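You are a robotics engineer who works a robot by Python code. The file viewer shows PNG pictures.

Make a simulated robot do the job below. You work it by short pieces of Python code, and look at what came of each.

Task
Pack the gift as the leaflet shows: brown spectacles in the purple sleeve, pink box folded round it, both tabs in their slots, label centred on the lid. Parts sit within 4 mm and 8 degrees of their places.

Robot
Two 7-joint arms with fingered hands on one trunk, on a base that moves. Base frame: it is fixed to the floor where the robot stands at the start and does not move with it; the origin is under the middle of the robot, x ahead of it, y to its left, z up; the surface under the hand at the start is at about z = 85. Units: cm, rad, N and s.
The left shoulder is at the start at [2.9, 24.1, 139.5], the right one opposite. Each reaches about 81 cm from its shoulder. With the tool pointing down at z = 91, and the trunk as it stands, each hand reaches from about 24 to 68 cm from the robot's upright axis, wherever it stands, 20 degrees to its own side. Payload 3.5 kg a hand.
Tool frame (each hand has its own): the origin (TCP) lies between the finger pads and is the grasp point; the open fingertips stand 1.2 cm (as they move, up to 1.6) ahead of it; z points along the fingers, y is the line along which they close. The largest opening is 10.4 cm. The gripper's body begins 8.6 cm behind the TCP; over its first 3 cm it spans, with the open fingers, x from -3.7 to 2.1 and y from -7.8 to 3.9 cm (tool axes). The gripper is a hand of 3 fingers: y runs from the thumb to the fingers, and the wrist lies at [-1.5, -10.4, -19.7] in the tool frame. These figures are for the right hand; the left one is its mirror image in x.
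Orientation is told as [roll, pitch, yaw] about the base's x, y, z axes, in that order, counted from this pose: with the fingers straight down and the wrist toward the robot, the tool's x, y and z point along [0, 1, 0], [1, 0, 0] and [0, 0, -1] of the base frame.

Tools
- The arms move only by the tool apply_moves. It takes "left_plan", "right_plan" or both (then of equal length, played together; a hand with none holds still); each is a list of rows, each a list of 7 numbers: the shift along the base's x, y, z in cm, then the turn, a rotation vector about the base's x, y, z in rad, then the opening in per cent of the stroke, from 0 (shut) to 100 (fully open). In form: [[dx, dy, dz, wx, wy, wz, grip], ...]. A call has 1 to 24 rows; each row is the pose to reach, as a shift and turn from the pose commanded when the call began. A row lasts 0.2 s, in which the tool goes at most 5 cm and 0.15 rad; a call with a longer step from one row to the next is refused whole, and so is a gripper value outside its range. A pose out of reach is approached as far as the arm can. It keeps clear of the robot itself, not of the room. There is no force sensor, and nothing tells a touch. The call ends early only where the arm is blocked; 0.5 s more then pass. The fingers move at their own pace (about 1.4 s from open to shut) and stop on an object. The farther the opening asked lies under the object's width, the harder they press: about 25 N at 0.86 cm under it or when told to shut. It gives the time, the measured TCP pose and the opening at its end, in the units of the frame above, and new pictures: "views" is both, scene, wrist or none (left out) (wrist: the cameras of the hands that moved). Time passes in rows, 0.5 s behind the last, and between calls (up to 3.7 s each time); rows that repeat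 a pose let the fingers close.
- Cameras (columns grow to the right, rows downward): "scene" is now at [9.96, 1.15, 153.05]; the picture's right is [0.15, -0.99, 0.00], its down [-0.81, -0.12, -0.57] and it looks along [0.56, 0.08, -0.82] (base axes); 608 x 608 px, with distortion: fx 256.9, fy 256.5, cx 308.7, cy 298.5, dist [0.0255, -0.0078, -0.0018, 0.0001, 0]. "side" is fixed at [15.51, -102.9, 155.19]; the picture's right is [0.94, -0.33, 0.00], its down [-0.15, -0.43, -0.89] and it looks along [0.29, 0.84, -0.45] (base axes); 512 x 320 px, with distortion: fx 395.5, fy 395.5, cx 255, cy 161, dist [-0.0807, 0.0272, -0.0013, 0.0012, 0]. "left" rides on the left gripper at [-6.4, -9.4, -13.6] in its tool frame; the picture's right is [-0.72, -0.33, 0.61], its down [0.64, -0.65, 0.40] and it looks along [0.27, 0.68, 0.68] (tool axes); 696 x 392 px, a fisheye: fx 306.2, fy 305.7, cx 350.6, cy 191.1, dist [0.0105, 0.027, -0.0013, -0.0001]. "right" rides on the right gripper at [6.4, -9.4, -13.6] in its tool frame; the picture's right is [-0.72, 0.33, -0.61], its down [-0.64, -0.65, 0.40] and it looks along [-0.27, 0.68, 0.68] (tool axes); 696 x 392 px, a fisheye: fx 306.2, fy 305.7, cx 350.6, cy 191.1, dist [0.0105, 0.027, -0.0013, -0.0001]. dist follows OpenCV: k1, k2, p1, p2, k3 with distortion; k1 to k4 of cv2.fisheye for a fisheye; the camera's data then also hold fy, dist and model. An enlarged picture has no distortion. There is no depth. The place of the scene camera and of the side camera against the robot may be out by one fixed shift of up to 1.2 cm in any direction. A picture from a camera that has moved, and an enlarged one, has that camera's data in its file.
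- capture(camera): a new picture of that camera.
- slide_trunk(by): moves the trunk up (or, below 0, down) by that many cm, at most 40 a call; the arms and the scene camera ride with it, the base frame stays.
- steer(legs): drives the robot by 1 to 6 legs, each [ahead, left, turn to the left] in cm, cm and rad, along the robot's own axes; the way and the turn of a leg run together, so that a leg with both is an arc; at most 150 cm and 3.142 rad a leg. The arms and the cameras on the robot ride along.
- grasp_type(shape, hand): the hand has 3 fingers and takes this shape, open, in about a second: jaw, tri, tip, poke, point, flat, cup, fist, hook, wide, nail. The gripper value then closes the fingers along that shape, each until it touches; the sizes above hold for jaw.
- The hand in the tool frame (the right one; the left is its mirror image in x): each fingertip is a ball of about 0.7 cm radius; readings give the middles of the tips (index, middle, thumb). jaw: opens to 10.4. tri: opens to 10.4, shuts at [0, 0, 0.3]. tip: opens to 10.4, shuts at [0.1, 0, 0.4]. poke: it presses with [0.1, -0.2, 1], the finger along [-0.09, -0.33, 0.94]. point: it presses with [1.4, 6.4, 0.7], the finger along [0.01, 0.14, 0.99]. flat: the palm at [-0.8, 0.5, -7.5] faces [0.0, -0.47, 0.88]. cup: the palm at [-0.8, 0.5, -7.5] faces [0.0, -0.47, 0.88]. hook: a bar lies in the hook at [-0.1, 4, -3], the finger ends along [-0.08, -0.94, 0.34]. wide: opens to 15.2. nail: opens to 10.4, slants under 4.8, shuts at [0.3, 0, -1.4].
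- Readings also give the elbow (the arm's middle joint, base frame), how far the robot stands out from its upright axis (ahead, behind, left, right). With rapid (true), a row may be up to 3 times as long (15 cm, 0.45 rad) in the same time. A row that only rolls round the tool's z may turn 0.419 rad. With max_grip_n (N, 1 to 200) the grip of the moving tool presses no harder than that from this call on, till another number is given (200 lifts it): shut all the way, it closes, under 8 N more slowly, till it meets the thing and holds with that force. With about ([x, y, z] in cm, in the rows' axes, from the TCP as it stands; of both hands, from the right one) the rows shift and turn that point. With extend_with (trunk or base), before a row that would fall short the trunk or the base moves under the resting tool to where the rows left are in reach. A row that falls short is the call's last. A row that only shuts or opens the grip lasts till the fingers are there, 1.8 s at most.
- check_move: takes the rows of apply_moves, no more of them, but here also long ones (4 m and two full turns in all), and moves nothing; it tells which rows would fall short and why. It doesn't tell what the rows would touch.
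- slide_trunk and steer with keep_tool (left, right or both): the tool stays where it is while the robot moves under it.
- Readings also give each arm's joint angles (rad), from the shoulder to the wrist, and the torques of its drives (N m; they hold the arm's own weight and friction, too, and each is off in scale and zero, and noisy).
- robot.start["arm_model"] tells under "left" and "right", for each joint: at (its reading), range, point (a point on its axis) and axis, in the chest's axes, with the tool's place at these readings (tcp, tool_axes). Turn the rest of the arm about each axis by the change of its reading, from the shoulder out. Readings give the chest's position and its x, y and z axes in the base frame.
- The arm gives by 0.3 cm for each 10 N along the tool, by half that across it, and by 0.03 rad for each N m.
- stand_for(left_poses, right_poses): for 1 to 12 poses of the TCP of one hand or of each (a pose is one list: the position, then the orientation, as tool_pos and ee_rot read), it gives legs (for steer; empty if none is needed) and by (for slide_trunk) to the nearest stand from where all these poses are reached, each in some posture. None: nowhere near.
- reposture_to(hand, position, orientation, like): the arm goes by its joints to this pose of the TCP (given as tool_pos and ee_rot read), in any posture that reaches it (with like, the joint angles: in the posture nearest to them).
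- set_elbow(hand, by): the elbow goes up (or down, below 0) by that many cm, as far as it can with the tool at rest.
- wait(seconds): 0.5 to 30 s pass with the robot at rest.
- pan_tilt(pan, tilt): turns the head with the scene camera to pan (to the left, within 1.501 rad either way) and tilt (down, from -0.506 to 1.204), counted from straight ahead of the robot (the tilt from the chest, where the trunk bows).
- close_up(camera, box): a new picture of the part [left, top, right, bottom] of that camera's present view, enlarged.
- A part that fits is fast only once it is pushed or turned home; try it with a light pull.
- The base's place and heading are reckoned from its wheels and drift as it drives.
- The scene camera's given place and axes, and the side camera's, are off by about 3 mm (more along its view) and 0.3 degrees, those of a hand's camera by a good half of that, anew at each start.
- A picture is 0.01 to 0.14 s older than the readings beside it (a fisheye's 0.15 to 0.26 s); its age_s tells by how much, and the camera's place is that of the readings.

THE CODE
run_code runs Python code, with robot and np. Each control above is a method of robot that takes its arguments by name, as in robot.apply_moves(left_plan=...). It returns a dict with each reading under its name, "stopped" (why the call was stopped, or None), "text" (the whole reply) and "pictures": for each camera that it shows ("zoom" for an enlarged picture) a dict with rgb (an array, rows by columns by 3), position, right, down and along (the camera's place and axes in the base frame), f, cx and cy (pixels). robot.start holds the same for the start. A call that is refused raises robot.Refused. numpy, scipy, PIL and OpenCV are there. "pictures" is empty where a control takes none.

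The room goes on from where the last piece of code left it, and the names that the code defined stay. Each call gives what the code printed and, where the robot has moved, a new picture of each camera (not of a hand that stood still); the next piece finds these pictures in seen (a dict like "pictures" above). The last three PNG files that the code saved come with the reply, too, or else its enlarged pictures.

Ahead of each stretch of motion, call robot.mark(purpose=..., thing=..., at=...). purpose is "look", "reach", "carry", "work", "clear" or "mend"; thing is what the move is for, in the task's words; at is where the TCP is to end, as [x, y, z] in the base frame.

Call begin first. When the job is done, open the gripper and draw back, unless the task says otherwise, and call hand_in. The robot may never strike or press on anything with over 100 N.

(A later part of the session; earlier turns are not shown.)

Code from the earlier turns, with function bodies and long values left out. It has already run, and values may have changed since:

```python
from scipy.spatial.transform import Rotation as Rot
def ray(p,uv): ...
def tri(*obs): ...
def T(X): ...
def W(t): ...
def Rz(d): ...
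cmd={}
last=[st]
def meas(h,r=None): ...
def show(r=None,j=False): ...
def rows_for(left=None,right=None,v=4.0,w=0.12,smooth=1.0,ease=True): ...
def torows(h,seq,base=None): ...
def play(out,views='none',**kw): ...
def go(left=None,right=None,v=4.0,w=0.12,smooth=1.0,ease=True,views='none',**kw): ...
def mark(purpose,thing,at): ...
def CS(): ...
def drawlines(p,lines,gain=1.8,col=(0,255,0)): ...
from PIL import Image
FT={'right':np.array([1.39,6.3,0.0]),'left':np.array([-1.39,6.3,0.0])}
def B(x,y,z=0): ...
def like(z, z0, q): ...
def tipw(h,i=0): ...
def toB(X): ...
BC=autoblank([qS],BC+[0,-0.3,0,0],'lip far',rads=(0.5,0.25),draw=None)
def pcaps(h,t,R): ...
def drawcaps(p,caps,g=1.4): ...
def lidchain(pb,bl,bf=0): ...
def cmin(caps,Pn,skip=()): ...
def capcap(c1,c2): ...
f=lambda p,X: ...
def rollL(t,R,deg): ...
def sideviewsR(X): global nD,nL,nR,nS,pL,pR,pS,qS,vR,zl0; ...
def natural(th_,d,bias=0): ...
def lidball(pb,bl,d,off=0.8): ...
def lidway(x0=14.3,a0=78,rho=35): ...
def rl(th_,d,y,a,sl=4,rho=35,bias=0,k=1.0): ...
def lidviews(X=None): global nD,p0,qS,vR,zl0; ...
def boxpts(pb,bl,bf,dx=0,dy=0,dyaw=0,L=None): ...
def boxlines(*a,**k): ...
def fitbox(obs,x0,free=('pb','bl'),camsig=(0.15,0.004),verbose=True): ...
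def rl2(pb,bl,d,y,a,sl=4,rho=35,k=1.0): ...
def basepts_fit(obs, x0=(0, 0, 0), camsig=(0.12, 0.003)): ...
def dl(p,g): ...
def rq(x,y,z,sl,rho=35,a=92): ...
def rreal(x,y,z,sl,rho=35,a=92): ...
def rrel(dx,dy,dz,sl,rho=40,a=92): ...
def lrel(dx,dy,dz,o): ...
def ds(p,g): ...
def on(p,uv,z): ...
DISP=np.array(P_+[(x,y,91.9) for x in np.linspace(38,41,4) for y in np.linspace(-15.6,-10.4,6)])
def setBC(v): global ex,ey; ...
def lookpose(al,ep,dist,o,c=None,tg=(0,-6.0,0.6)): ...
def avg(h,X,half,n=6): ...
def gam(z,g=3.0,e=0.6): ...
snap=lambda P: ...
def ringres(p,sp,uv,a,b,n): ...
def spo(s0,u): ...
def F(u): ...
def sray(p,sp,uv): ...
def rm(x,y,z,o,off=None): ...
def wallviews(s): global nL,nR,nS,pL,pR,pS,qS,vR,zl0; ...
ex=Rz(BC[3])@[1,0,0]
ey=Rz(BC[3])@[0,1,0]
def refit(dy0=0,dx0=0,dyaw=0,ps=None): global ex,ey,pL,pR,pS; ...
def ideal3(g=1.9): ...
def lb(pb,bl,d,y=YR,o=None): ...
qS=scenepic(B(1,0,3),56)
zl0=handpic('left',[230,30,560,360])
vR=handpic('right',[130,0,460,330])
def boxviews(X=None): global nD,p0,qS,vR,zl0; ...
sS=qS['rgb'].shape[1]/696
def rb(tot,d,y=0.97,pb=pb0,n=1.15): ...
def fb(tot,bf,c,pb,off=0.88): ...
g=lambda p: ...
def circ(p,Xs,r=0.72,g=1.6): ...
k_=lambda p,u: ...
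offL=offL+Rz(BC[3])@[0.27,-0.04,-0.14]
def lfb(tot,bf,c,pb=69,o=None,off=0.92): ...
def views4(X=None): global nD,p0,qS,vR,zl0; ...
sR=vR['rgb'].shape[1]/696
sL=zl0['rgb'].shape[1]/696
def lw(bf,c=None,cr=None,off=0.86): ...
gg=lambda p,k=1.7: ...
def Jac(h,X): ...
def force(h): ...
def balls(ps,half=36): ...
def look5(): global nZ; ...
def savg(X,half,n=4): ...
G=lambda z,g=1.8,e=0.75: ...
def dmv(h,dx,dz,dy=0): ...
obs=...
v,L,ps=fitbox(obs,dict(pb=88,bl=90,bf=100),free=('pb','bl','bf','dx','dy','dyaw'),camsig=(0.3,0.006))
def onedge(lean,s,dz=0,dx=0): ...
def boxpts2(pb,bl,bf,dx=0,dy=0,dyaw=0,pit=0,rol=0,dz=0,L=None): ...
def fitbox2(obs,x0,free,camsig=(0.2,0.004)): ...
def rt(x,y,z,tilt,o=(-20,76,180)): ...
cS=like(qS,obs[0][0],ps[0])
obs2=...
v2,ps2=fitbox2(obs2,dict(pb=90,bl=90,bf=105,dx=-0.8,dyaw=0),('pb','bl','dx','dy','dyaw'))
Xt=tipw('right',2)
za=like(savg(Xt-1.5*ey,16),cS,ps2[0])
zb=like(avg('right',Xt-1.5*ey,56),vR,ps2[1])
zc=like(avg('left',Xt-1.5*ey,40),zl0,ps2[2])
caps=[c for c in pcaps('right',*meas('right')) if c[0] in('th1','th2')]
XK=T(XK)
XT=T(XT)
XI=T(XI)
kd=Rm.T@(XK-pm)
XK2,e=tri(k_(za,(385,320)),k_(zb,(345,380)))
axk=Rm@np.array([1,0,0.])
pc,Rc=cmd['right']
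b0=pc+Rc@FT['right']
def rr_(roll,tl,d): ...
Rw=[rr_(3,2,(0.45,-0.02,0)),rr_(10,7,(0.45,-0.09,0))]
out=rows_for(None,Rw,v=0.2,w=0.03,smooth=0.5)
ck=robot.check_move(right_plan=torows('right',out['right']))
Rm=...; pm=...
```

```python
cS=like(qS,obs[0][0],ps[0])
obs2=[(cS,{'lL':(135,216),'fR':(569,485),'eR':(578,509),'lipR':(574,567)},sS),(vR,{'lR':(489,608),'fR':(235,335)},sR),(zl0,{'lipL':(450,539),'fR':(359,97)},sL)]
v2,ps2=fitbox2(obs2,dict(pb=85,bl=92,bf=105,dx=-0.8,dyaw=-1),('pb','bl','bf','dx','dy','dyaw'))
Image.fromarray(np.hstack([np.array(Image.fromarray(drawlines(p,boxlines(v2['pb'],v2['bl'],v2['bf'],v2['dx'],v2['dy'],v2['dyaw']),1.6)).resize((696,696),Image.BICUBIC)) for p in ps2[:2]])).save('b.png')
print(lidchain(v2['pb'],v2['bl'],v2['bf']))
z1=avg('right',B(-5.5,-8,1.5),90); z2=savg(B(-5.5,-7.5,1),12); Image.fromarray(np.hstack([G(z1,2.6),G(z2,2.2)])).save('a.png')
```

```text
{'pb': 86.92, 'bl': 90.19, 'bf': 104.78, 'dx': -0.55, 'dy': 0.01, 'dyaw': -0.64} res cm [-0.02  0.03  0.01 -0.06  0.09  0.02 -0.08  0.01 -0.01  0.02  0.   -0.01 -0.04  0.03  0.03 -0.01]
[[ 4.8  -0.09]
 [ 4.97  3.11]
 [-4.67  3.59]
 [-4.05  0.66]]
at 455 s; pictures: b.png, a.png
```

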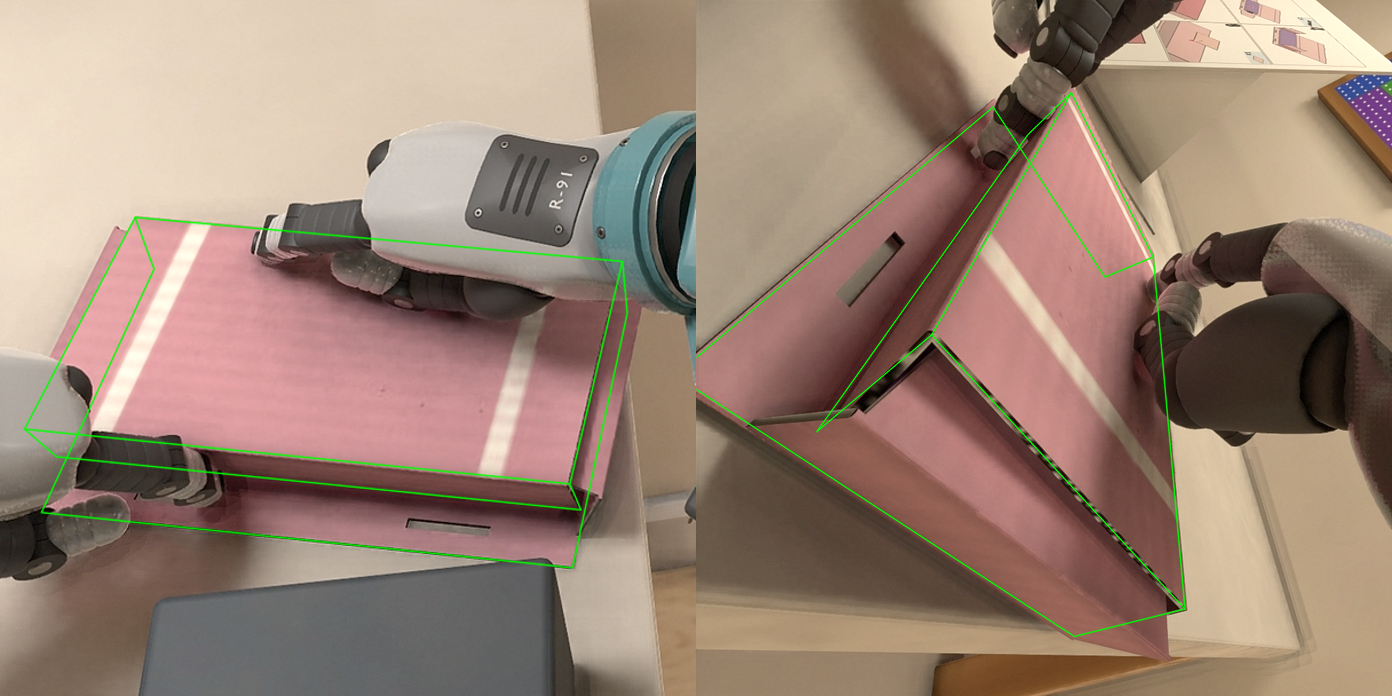

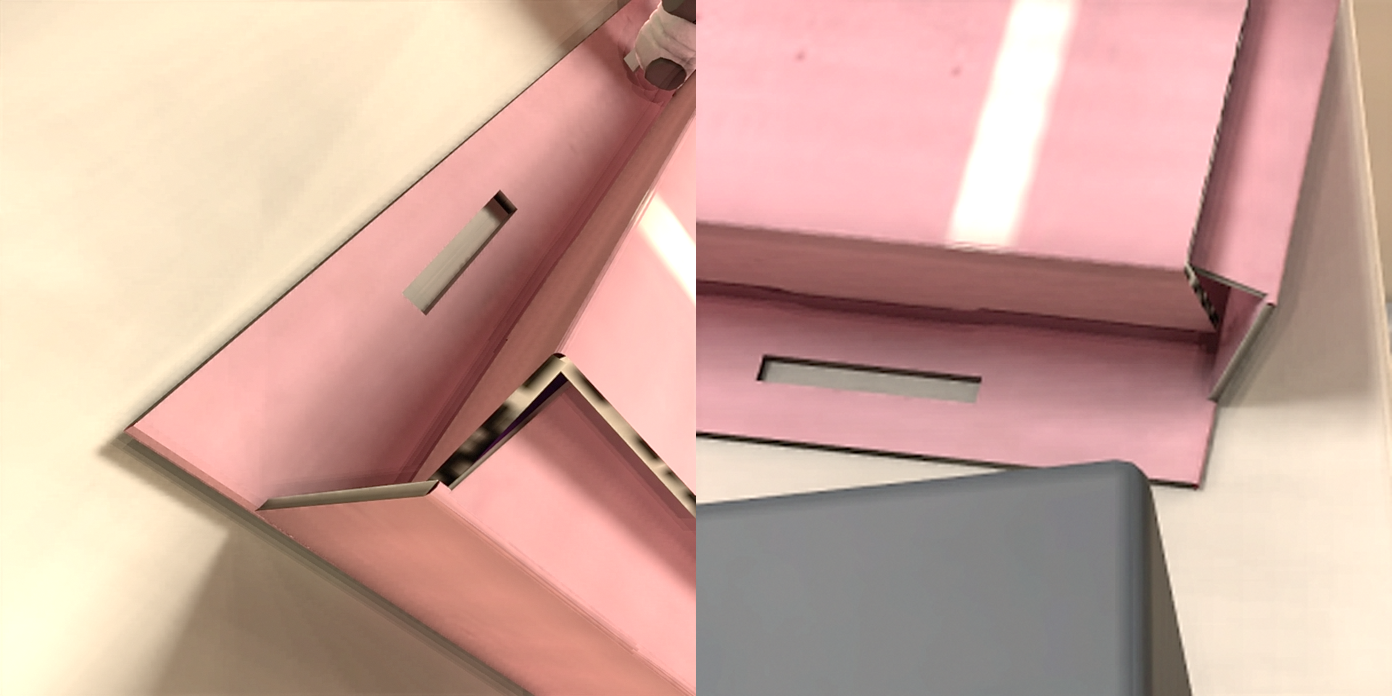

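```python
setBC(v2)
Lw=[dmv('left',-0.08,-0.2),dmv('left',-0.75,-0.27)]; Rw=[dmv('right',0,-0.22),dmv('right',0,-0.25)]
mark('work','tabs of the pink box into their slots',Lw[-1][0]); go(left=Lw,right=Rw,v=0.07,smooth=0.5)
def look6():
    views4(); global z1,z2
    z1=avg('right',B(-5,-6,1.5),90); z2=savg(B(-5,-6.5,1),12); Image.fromarray(np.hstack([G(z1,2.6),G(z2,2.2)])).save('b.png')
    print(toB(tipw('left')),toB(tipw('right')),force('left'),last[0]['right_fingertips'])
look6()
```

```text
BC [ 63.71 -11.77  84.96 -15.45]
t 458.7 stopped None base [ 10.6  -22.55] 7.9 chest z 126.76
  left [58.22 -0.54 86.98] [-68.46  -2.98  18.16] w 9.61 err [-0.12  0.19  0.18] 0.005 elb [ 32.78  23.97 119.55]
  right [ 67.5  -15.57  87.05] [ 71.28  22.57 -21.03] w 0.01 err [-0.07  0.39  0.79] 0.015 elb [ 42.1  -52.26 108.3 ]
[-5.66  3.65  1.3 ] [3.76 3.41 4.02] [-1.3  0.1  1.1] [[1.36, 6.28, 0.04], [-1.04, -0.73, -5.68], [1.8, 3.08, -2.64]]
at 459 s; pictures: scene, left, side, a.png, c.png, b.png
```

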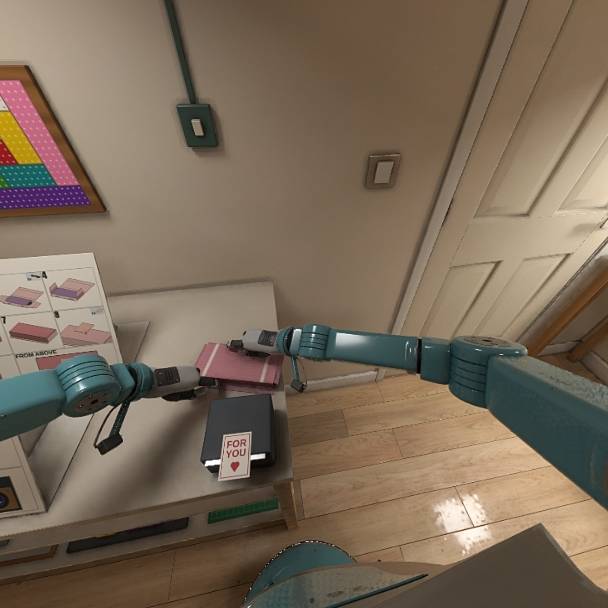

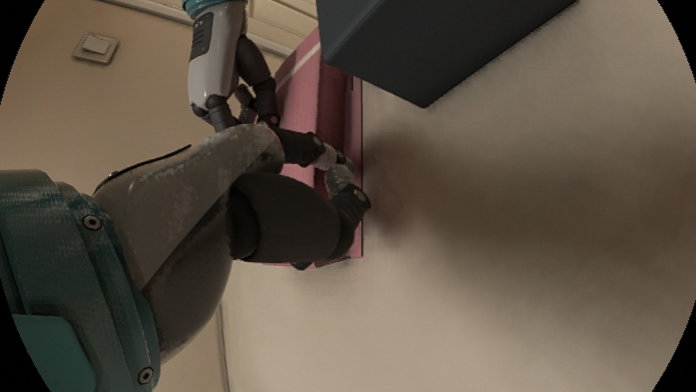

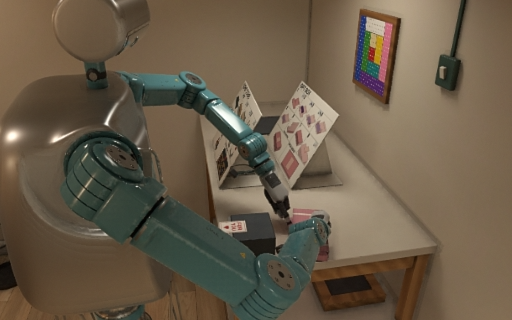

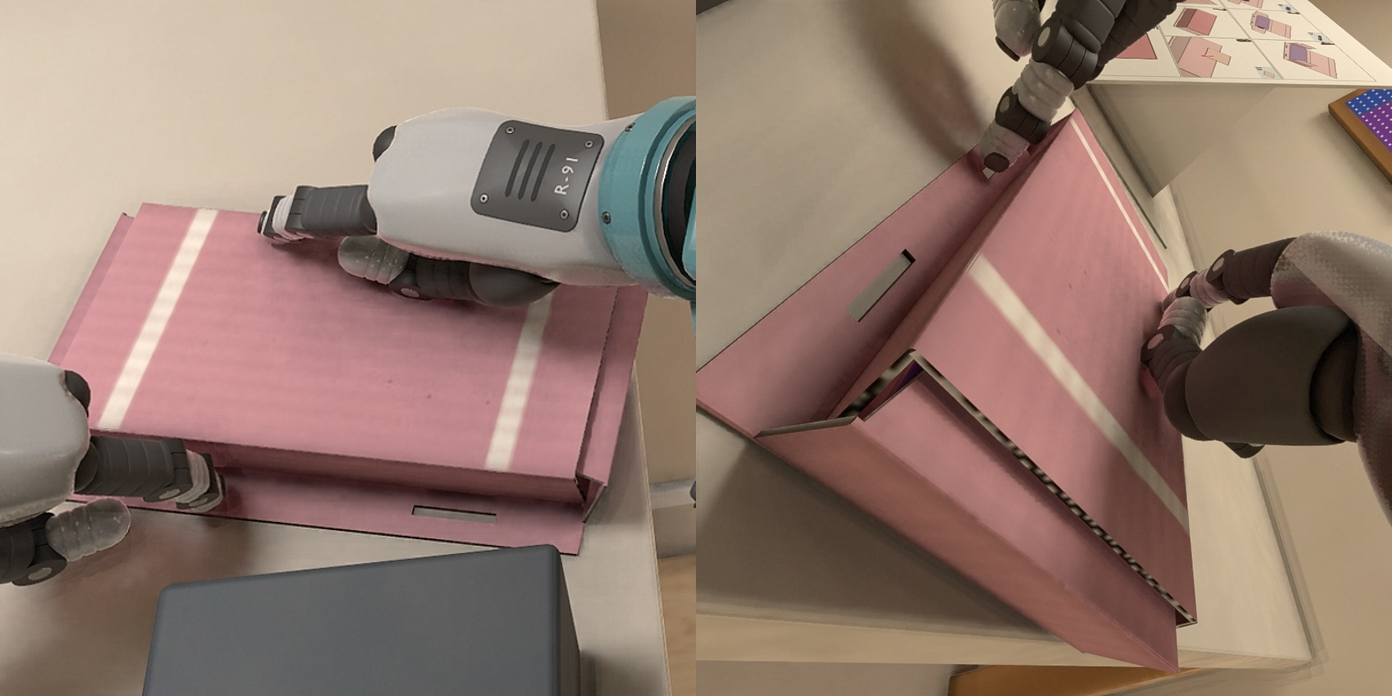

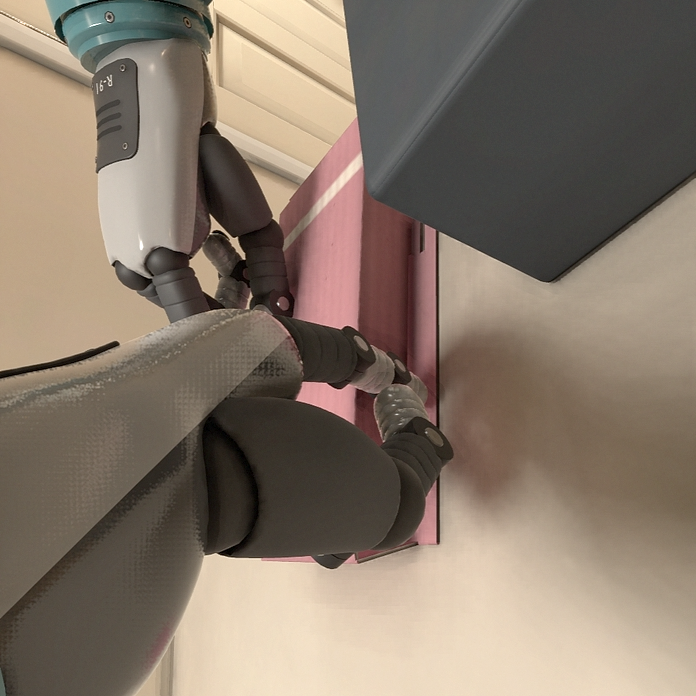

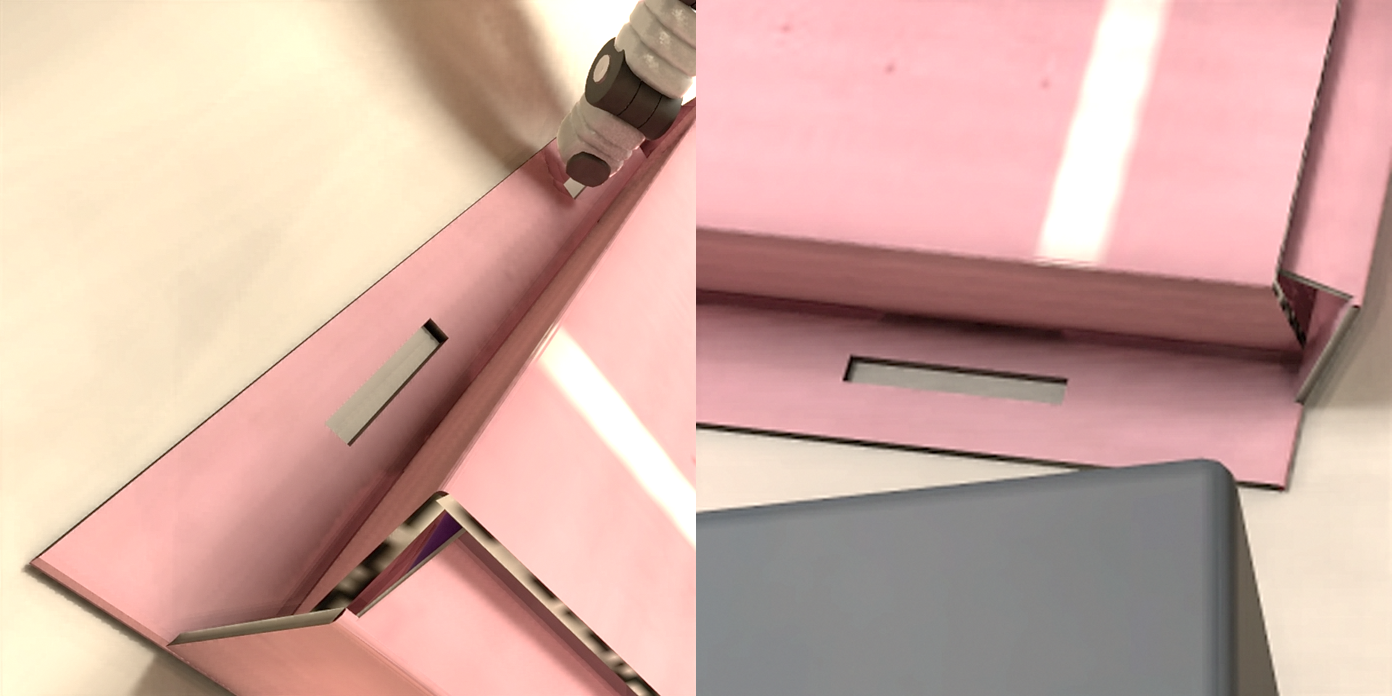

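```python
cS=like(qS,obs[0][0],ps[0])
obs2=[(cS,{'lL':(141,203),'fR':(575,477),'eR':(585,502),'lipR':(578,554)},sS),(vR,{'lR':(498,622),'fR':(218,353)},sR),(z1,{'fR':(442,498),'lipR':(33,563)},z1['rgb'].shape[1]/696),(zl0,{'lipL':(438,543)},sL)]
v2,ps2=fitbox2(obs2,dict(pb=87,bl=92,bf=100),('pb','bl','bf','dx','dy','dyaw'))
print(lidchain(v2['pb'],v2['bl'],v2['bf'])); setBC(v2)
XL=tipw('left'); za=like(savg(XL,12),cS,ps2[0]); zb=like(avg('right',XL,28),vR,ps2[1]); zc=like(avg('left',XL,30),zl0,ps2[3])
sl=[[B(x,s*y) for x,y in((-5.03,3.53),(-4.69,3.53),(-4.69,6.53),(-5.03,6.53),(-5.03,3.53))] for s in(1,-1)]+[[B(-5.84,-9.7),B(-5.84,9.7)]]
def c2(z,g):
    q=dict(z); q['rgb']=drawlines(z,sl,g); return circ(q,[XL],g=1.0)
Image.fromarray(np.hstack([c2(za,1.8),c2(zb,2.2)])).save('a.png'); Image.fromarray(c2(zc,2.0)).save('b.png'); print(toB(XL),toB(cmd['left'][0]+cmd['left'][1]@FT['left']-offL))
```

```text
{'pb': 88.12, 'bl': 90.88, 'bf': 102.98, 'dx': -0.02, 'dy': 0.14, 'dyaw': -0.31} res cm [ 0.    0.02 -0.01 -0.02  0.04  0.01 -0.04 -0.01 -0.01  0.02  0.01 -0.01 -0.01  0.01  0.   -0.01 -0.    0.01]
[[ 4.8  -0.09]
 [ 4.9   3.11]
 [-4.74  3.28]
 [-4.12  0.34]]
BC [ 63.73 -11.63  84.96 -15.76]
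[-5.66  3.48  1.3 ] [-5.44  3.59  0.96]
at 459 s; pictures: a.png, b.png
```

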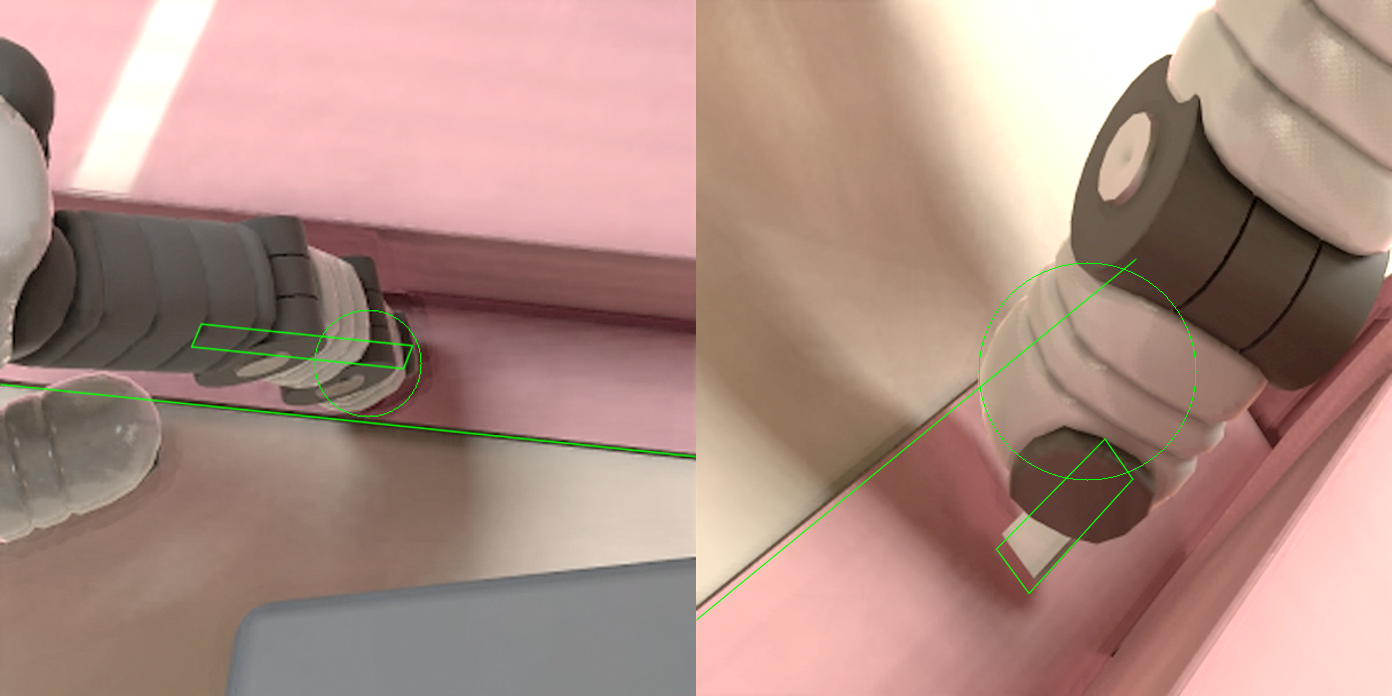

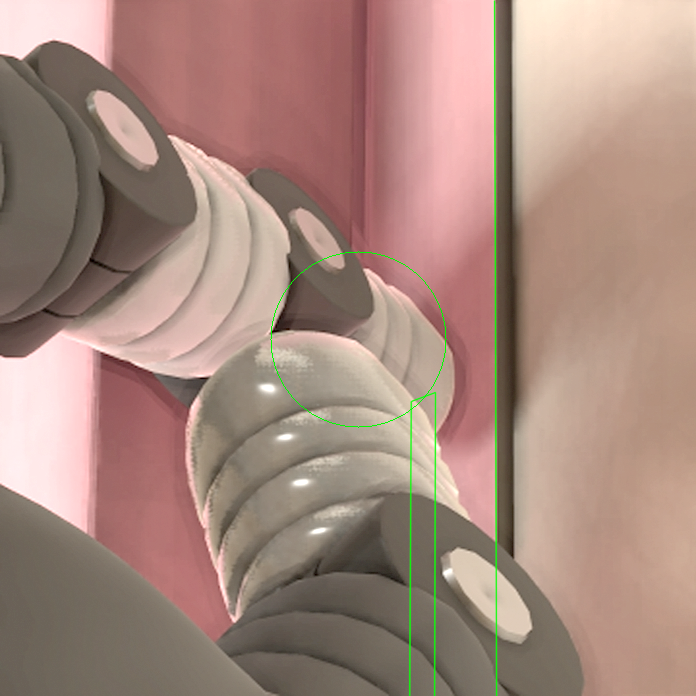

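```python
Rw=[dmv('right',0,0.58)]
mark('work','tabs of the pink box into their slots',Rw[-1][0]); go(right=Rw,v=0.1,smooth=0)
look6()
```

```text
t 460.6 stopped None base [ 10.6  -22.55] 7.9 chest z 126.8
  left [58.26 -0.52 86.97] [-68.46  -2.98  18.05] w 9.61 err [-0.08  0.21  0.17] 0.004 elb [ 32.78  23.97 119.55]
  right [ 67.48 -15.62  87.29] [ 71.4   22.17 -21.26] w 0.01 err [-0.08  0.35  0.45] 0.008 elb [ 41.96 -52.39 108.1 ]
[-5.63  3.51  1.29] [3.78 3.28 4.25] [-1.   0.   0.8] [[1.32, 6.32, 0.02], [-1.04, -0.73, -5.68], [1.72, 2.91, -2.54]]
at 461 s; pictures: scene, side, a.png, c.png, b.png
```

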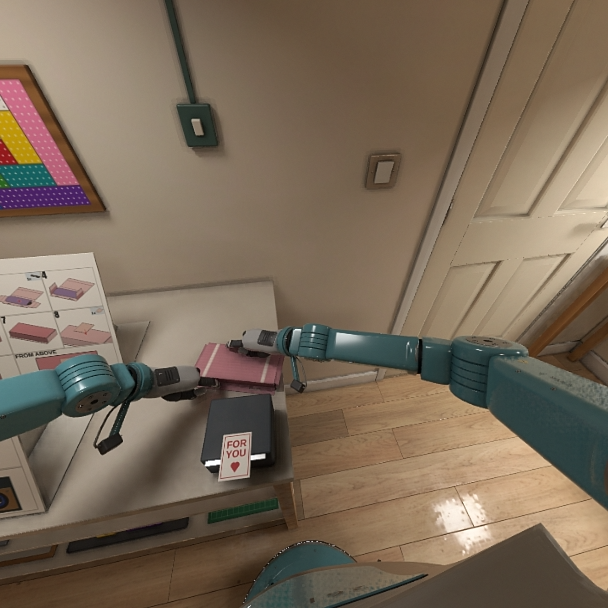

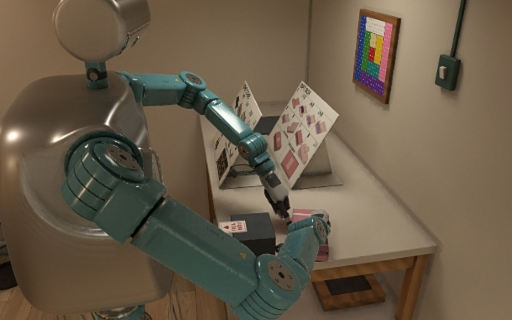

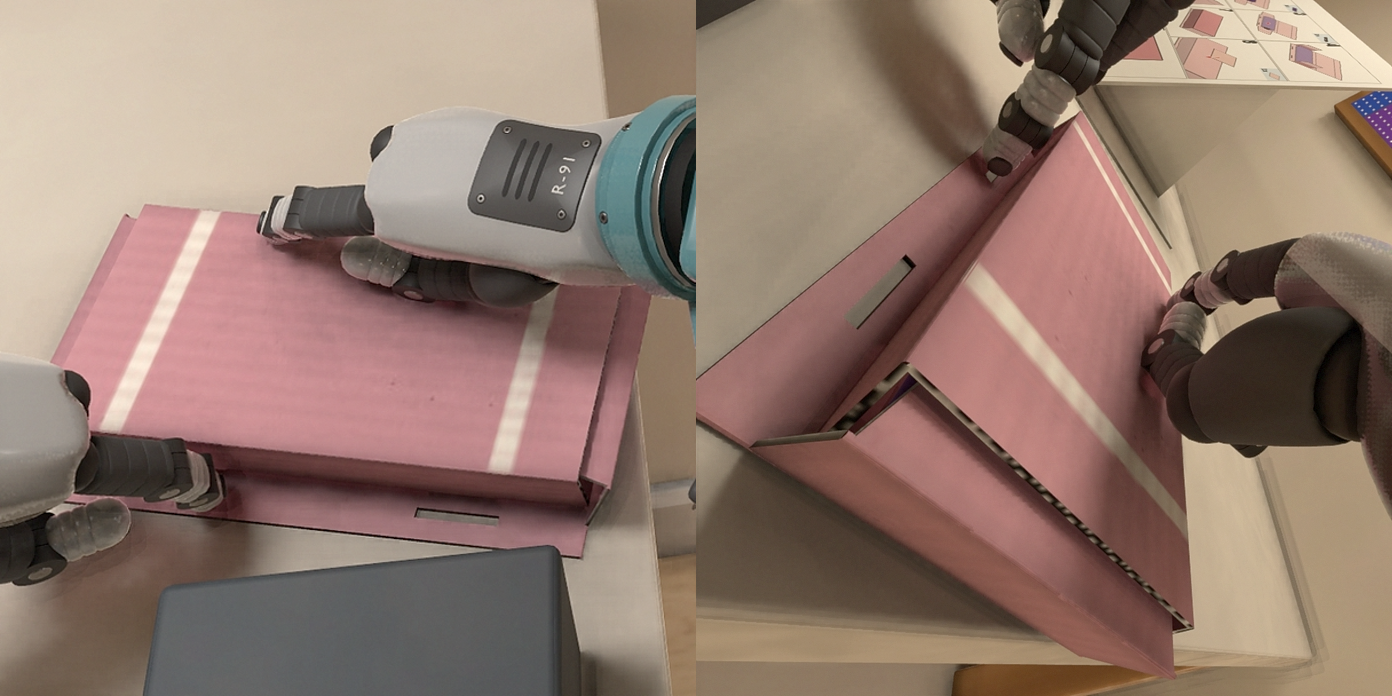

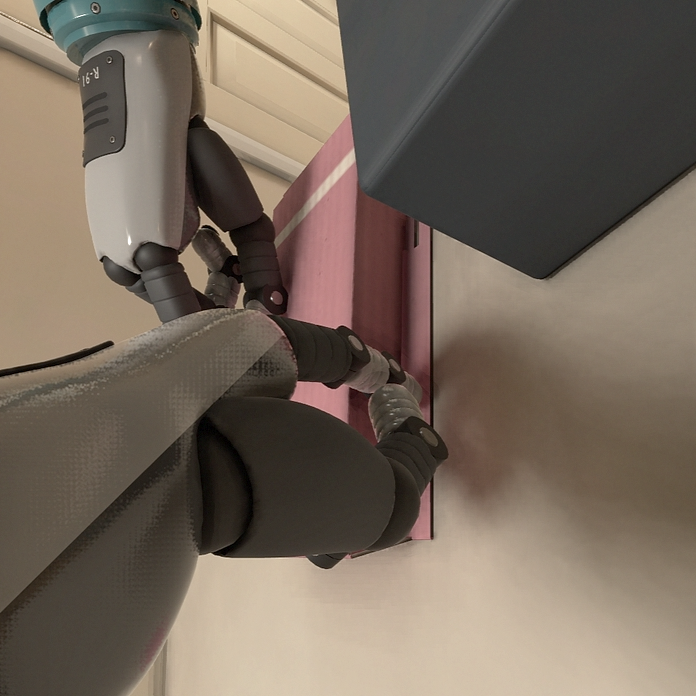

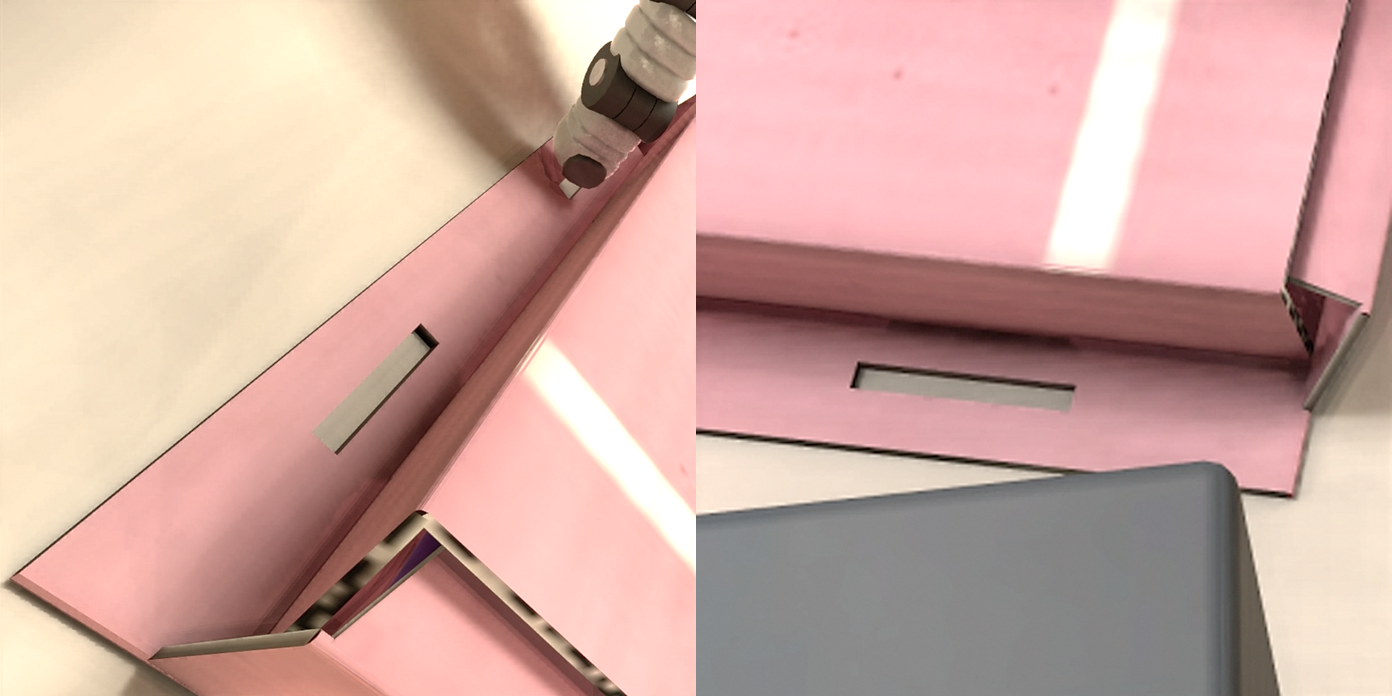

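```python
Rw=[dmv('right',0,0.38)]
mark('work','tabs of the pink box into their slots',Rw[-1][0]); go(right=Rw,v=0.07,smooth=0)
look6()
```

```text
t 462.3 stopped None base [ 10.6  -22.55] 7.9 chest z 126.8
  left [58.25 -0.53 86.96] [-68.46  -2.98  18.05] w 9.61 err [-0.09  0.2   0.16] 0.004 elb [ 32.78  23.97 119.55]
  right [ 67.33 -15.95  87.18] [ 71.22  21.83 -21.43] w 0.01 err [-0.23  0.01 -0.04] 0.006 elb [ 42.29 -52.66 108.49]
[-5.63  3.49  1.28] [3.74 2.93 4.11] [-0.6 -0.1  1.1] [[1.32, 6.32, 0.02], [-1.04, -0.73, -5.68], [1.77, 2.95, -2.64]]
at 463 s; pictures: scene, side, a.png, c.png, b.png
```

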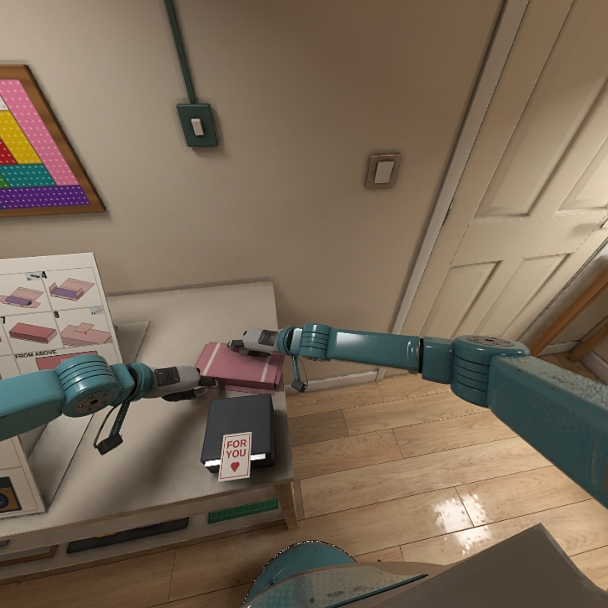

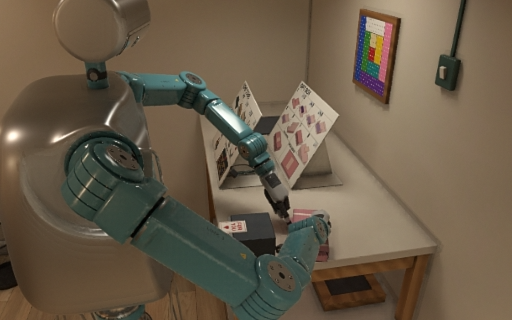

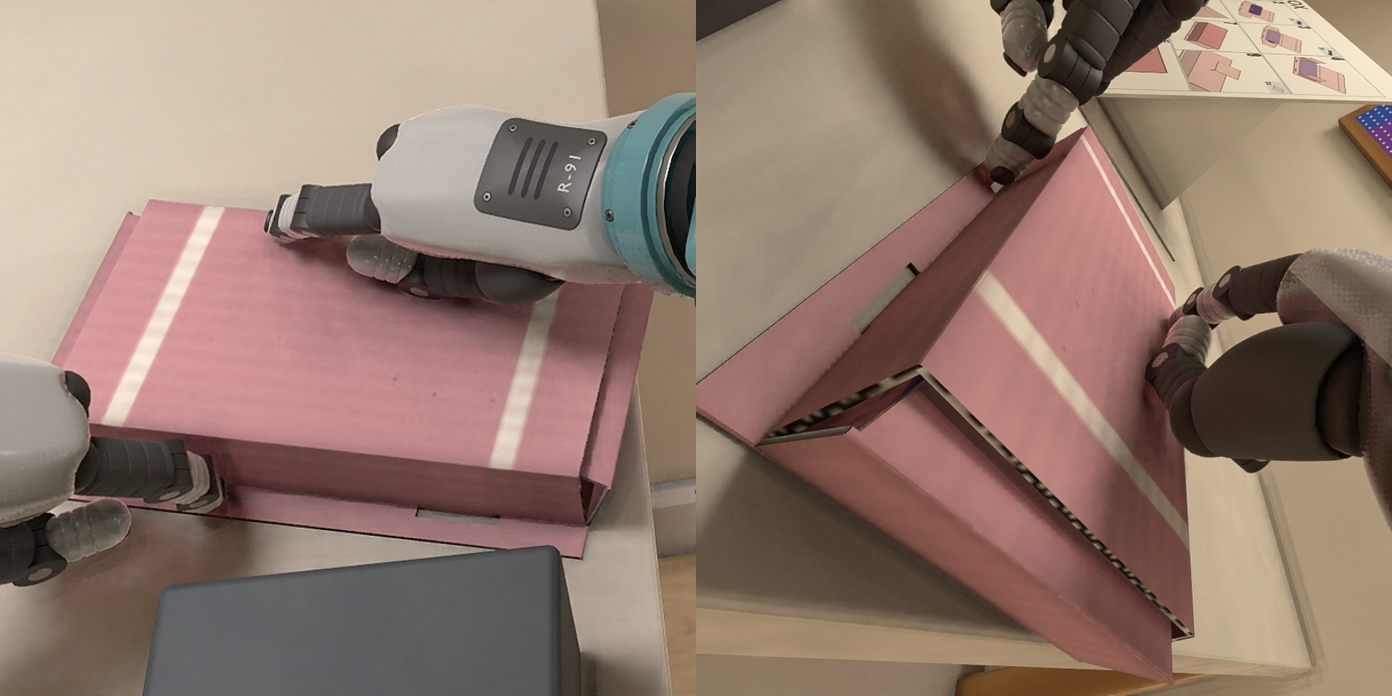

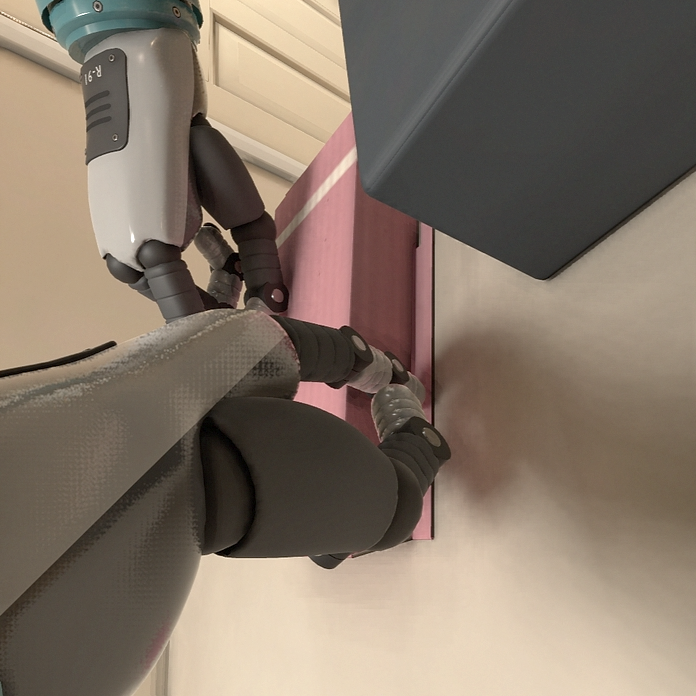

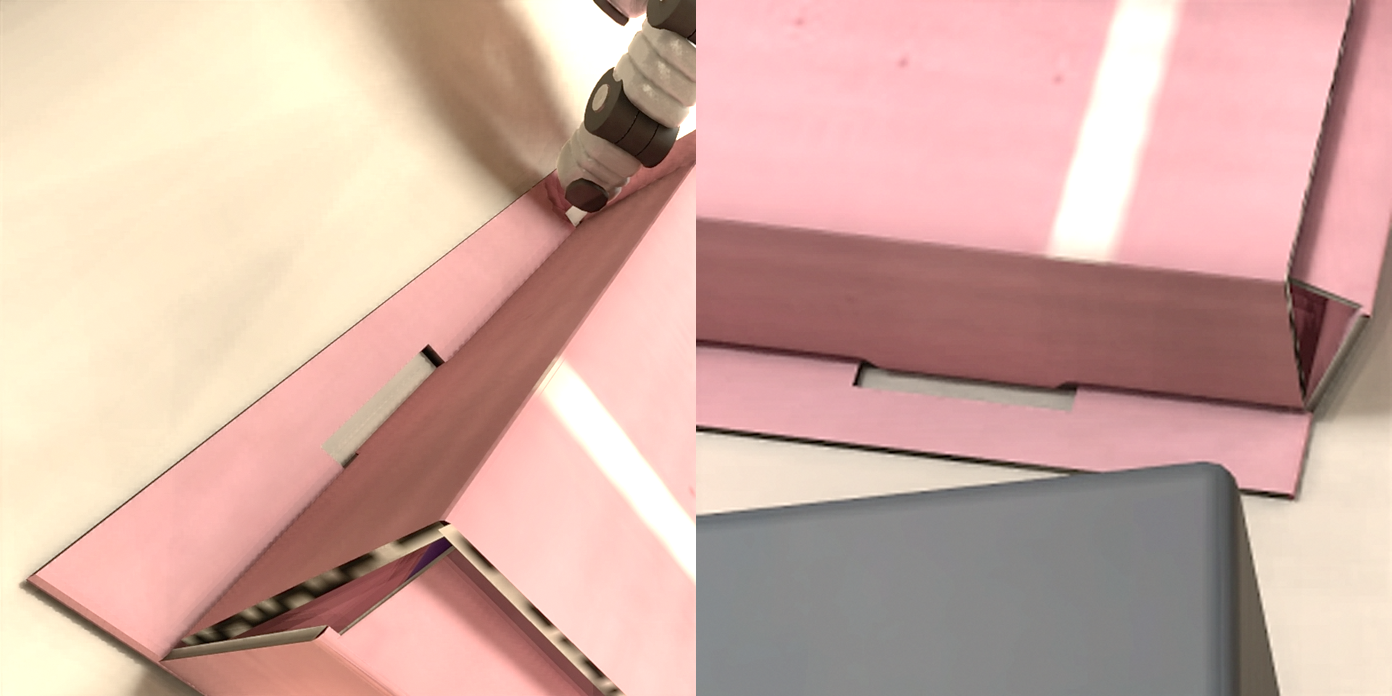

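```python
cS=like(qS,obs[0][0],ps[0])
obs2=[(cS,{'lL':(149,199),'fR':(580,475),'eR':(586,523),'lipR':(582,557)},sS),(vR,{'lR':(496,636),'fR':(225,369)},sR),(z1,{'fR':(444,525),'lipR':(28,582),'eR':(180,641)},z1['rgb'].shape[1]/696),(zl0,{'lipL':(433,539)},sL)]
v2,ps2=fitbox2(obs2,dict(pb=87,bl=92,bf=90),('pb','bl','bf','dx','dy','dyaw'))
print(lidchain(v2['pb'],v2['bl'],v2['bf'])); setBC(v2)
t1=avg('right',B(-4.86,-5.2,0.1),30); t2=avg('right',B(-4.86,-9.2,0.5),34); t3=avg('left',B(-4.86,-4,0.2),26); t4=savg(B(-4.86,-5,0.2),8)
Image.fromarray(np.hstack([G(t1,2.8),G(t2,2.6)])).save('a.png'); Image.fromarray(np.hstack([G(t3,2.8),G(t4,2.2)])).save('b.png')
```

```text
{'pb': 86.33, 'bl': 92.02, 'bf': 88.66, 'dx': 0.06, 'dy': -0.29, 'dyaw': -0.54} res cm [ 0.    0.03 -0.    0.01  0.02 -0.03 -0.03 -0.01 -0.03  0.03  0.02 -0.02 -0.01  0.05  0.01 -0.01 -0.01 -0.02  0.    0.01]
[[ 4.8  -0.09]
 [ 5.    3.1 ]
 [-4.64  3.38]
 [-4.8   0.39]]
BC [ 63.71 -11.93  84.96 -16.3 ]
at 463 s; pictures: a.png, b.png
```

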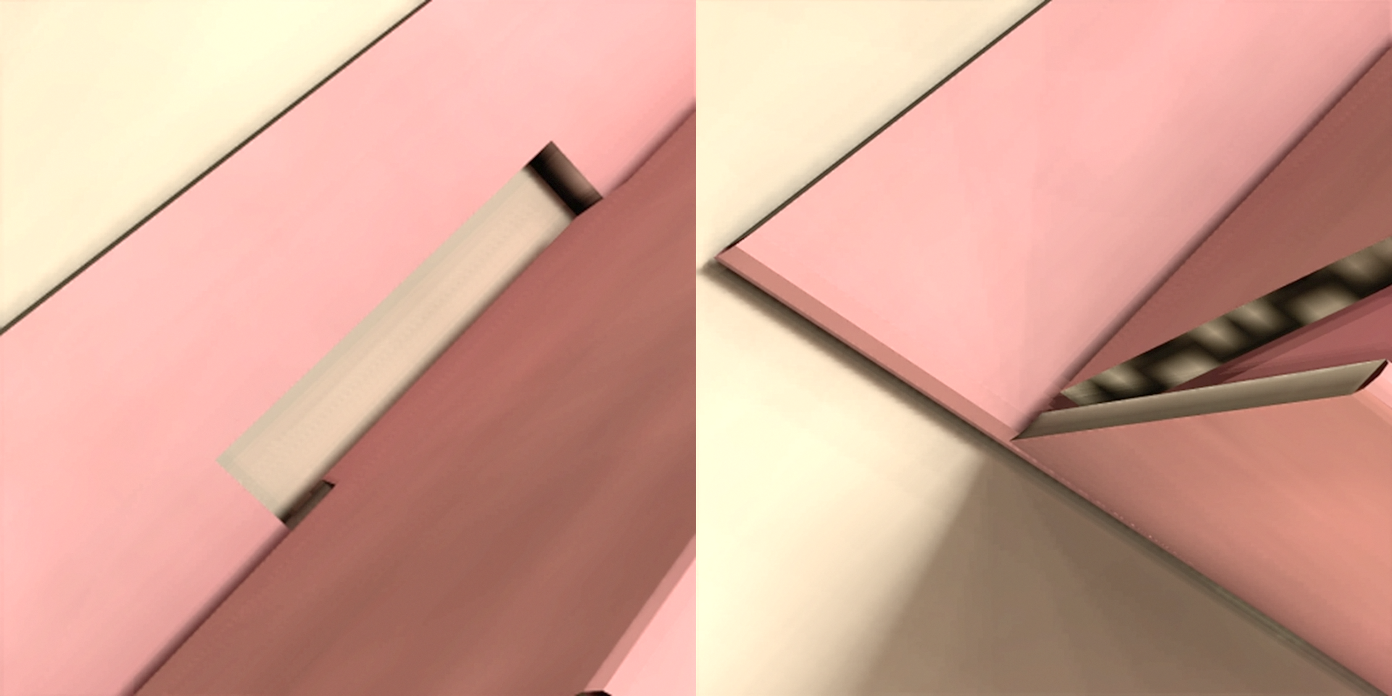

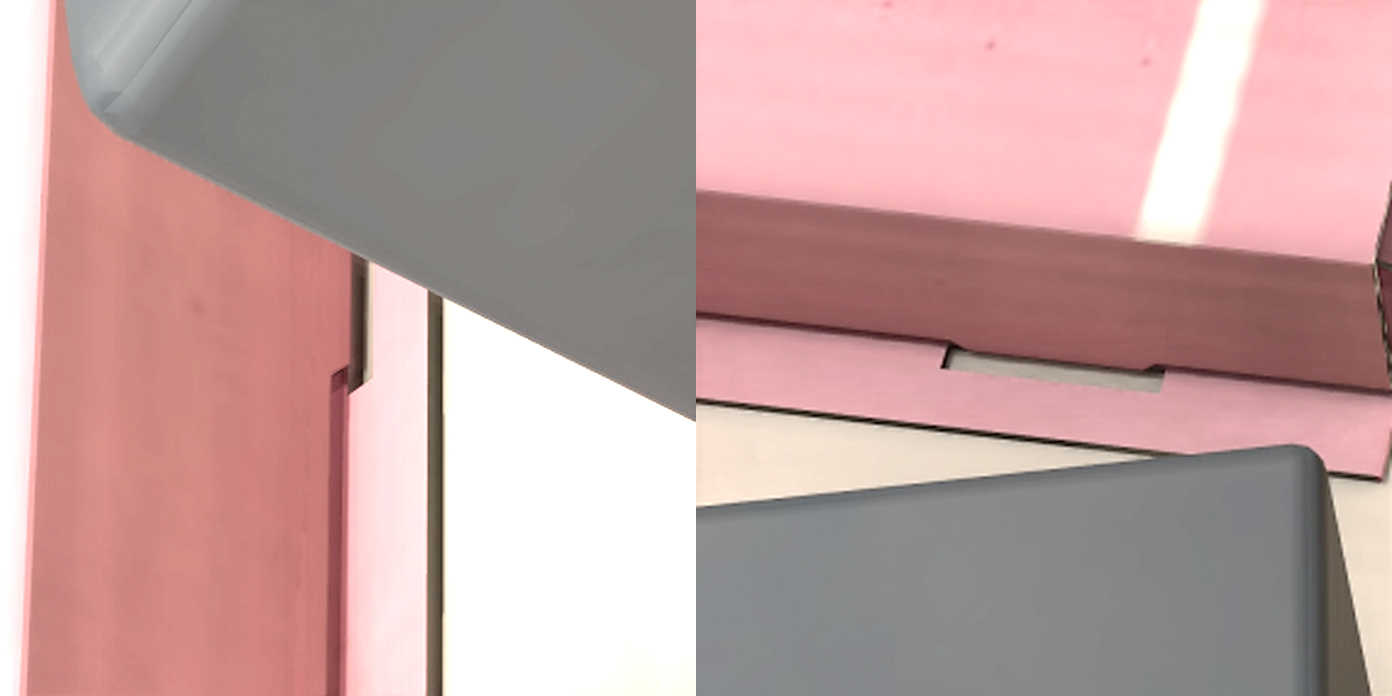

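```python
T1=like(t1,vR,ps2[1]); T3=like(t3,zl0,ps2[3]); T4=like(t4,cS,ps2[0])
def onz(p,uv,z=0):
    p_,u=k_(p,uv); r=T(ray(p_,u)[0]); o=T(p_['position']); return o+r*((BC[2]+z-o[2])/r[2])
def loc(p,uv,ref):   # shift camera so that uv lands on ref
    X=onz(p,uv); q=dict(p); q['position']=p['position']+W(ref-X); print('shift',(Rz(-BC[3])@(ref-X)).round(2)); return q
for nm,p,uvs in(('T1',T1,[(551,141),(217,460),(287,524),(602,197),(300,100)]),('T3',T3,[(364,384),(349,394),(428,400)]),('T4',T4,[(245,368),(465,393),(469,366),(300,430)])): print(nm,[toB(onz(p,u)).round(2) for u in uvs])
a1=loc(T1,(217,460),B(-5.03,-6.53)); a4=loc(T4,(465,393),B(-5.03,-6.53))
X,e=tri(k_(a1,(334,484)),k_(a4,(454,372))); print('tab right corner',toB(T(X)),e)
a3=loc(T3,(364,384),B(-5.03,-3.53)); a4=loc(T4,(245,368),B(-5.03,-3.53))
X,e=tri(k_(a3,(349,366)),k_(a4,(266,353))); print('tab left corner',toB(T(X)),e)
for p in(T1,T3,T4): print(toB(T(p['position'])).round(1))
```

```text
T1 [array([-5.08, -3.49,  0.  ]), array([-5.08, -6.53,  0.  ]), array([-4.74, -6.52,  0.  ]), array([-4.73, -3.49,  0.  ]), array([-5.88, -4.65,  0.  ])]
T3 [array([-4.87, -3.68,  0.  ]), array([-4.64, -3.68,  0.  ]), array([-5.81, -3.04,  0.  ])]
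T4 [array([-5.04, -3.46,  0.  ]), array([-5.04, -6.49,  0.  ]), array([-4.66, -6.45, -0.  ]), array([-5.81, -4.44,  0.  ])]
shift [ 0.05 -0.    0.  ]
shift [ 0.01 -0.04 -0.  ]
tab right corner [-4.73 -6.3   0.07] [0.05 0.05]
shift [-0.16  0.15  0.  ]
shift [ 0.01 -0.07  0.  ]
tab left corner [-4.84 -3.78  0.06] [0.02 0.02]
[ -6.7 -15.1   8.3]
[-22.   10.2  13.4]
[-33.5 -21.   57.8]
at 463 s; pictures: none, as the robot has not moved
```

```python
Lw=[dmv('left',-0.17,-0.03)]
mark('work','tabs of the pink box into their slots',Lw[-1][0]); go(left=Lw,v=0.06,smooth=0)
def tabs():
    global t1,t3,t4,t2
    t1=avg('right',B(-4.86,-5.2,0.1),30); t2=avg('right',B(-4.86,-9.2,1.2),60); t3=avg('left',B(-4.86,-4,0.2),26); t4=savg(B(-4.86,-5,0.2),8)
    Image.fromarray(np.hstack([G(t1,2.8),G(t2,2.4)])).save('a.png'); Image.fromarray(np.hstack([G(t3,2.8),G(t4,2.2)])).save('b.png')
tabs()
```

```text
t 463.9 stopped None base [ 10.6  -22.55] 7.9 chest z 126.8
  left [58.2  -0.47 86.83] [-68.46  -3.04  18.11] w 0.0 err [0.03 0.21 0.06] 0.004 elb [ 32.89  23.79 119.78]
  right [ 67.36 -15.95  87.21] [ 71.28  21.83 -21.43] w 0.01 err [-0.2   0.02 -0.01] 0.005 elb [ 42.29 -52.66 108.49]
at 464 s; pictures: scene, left, side, a.png, b.png
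```

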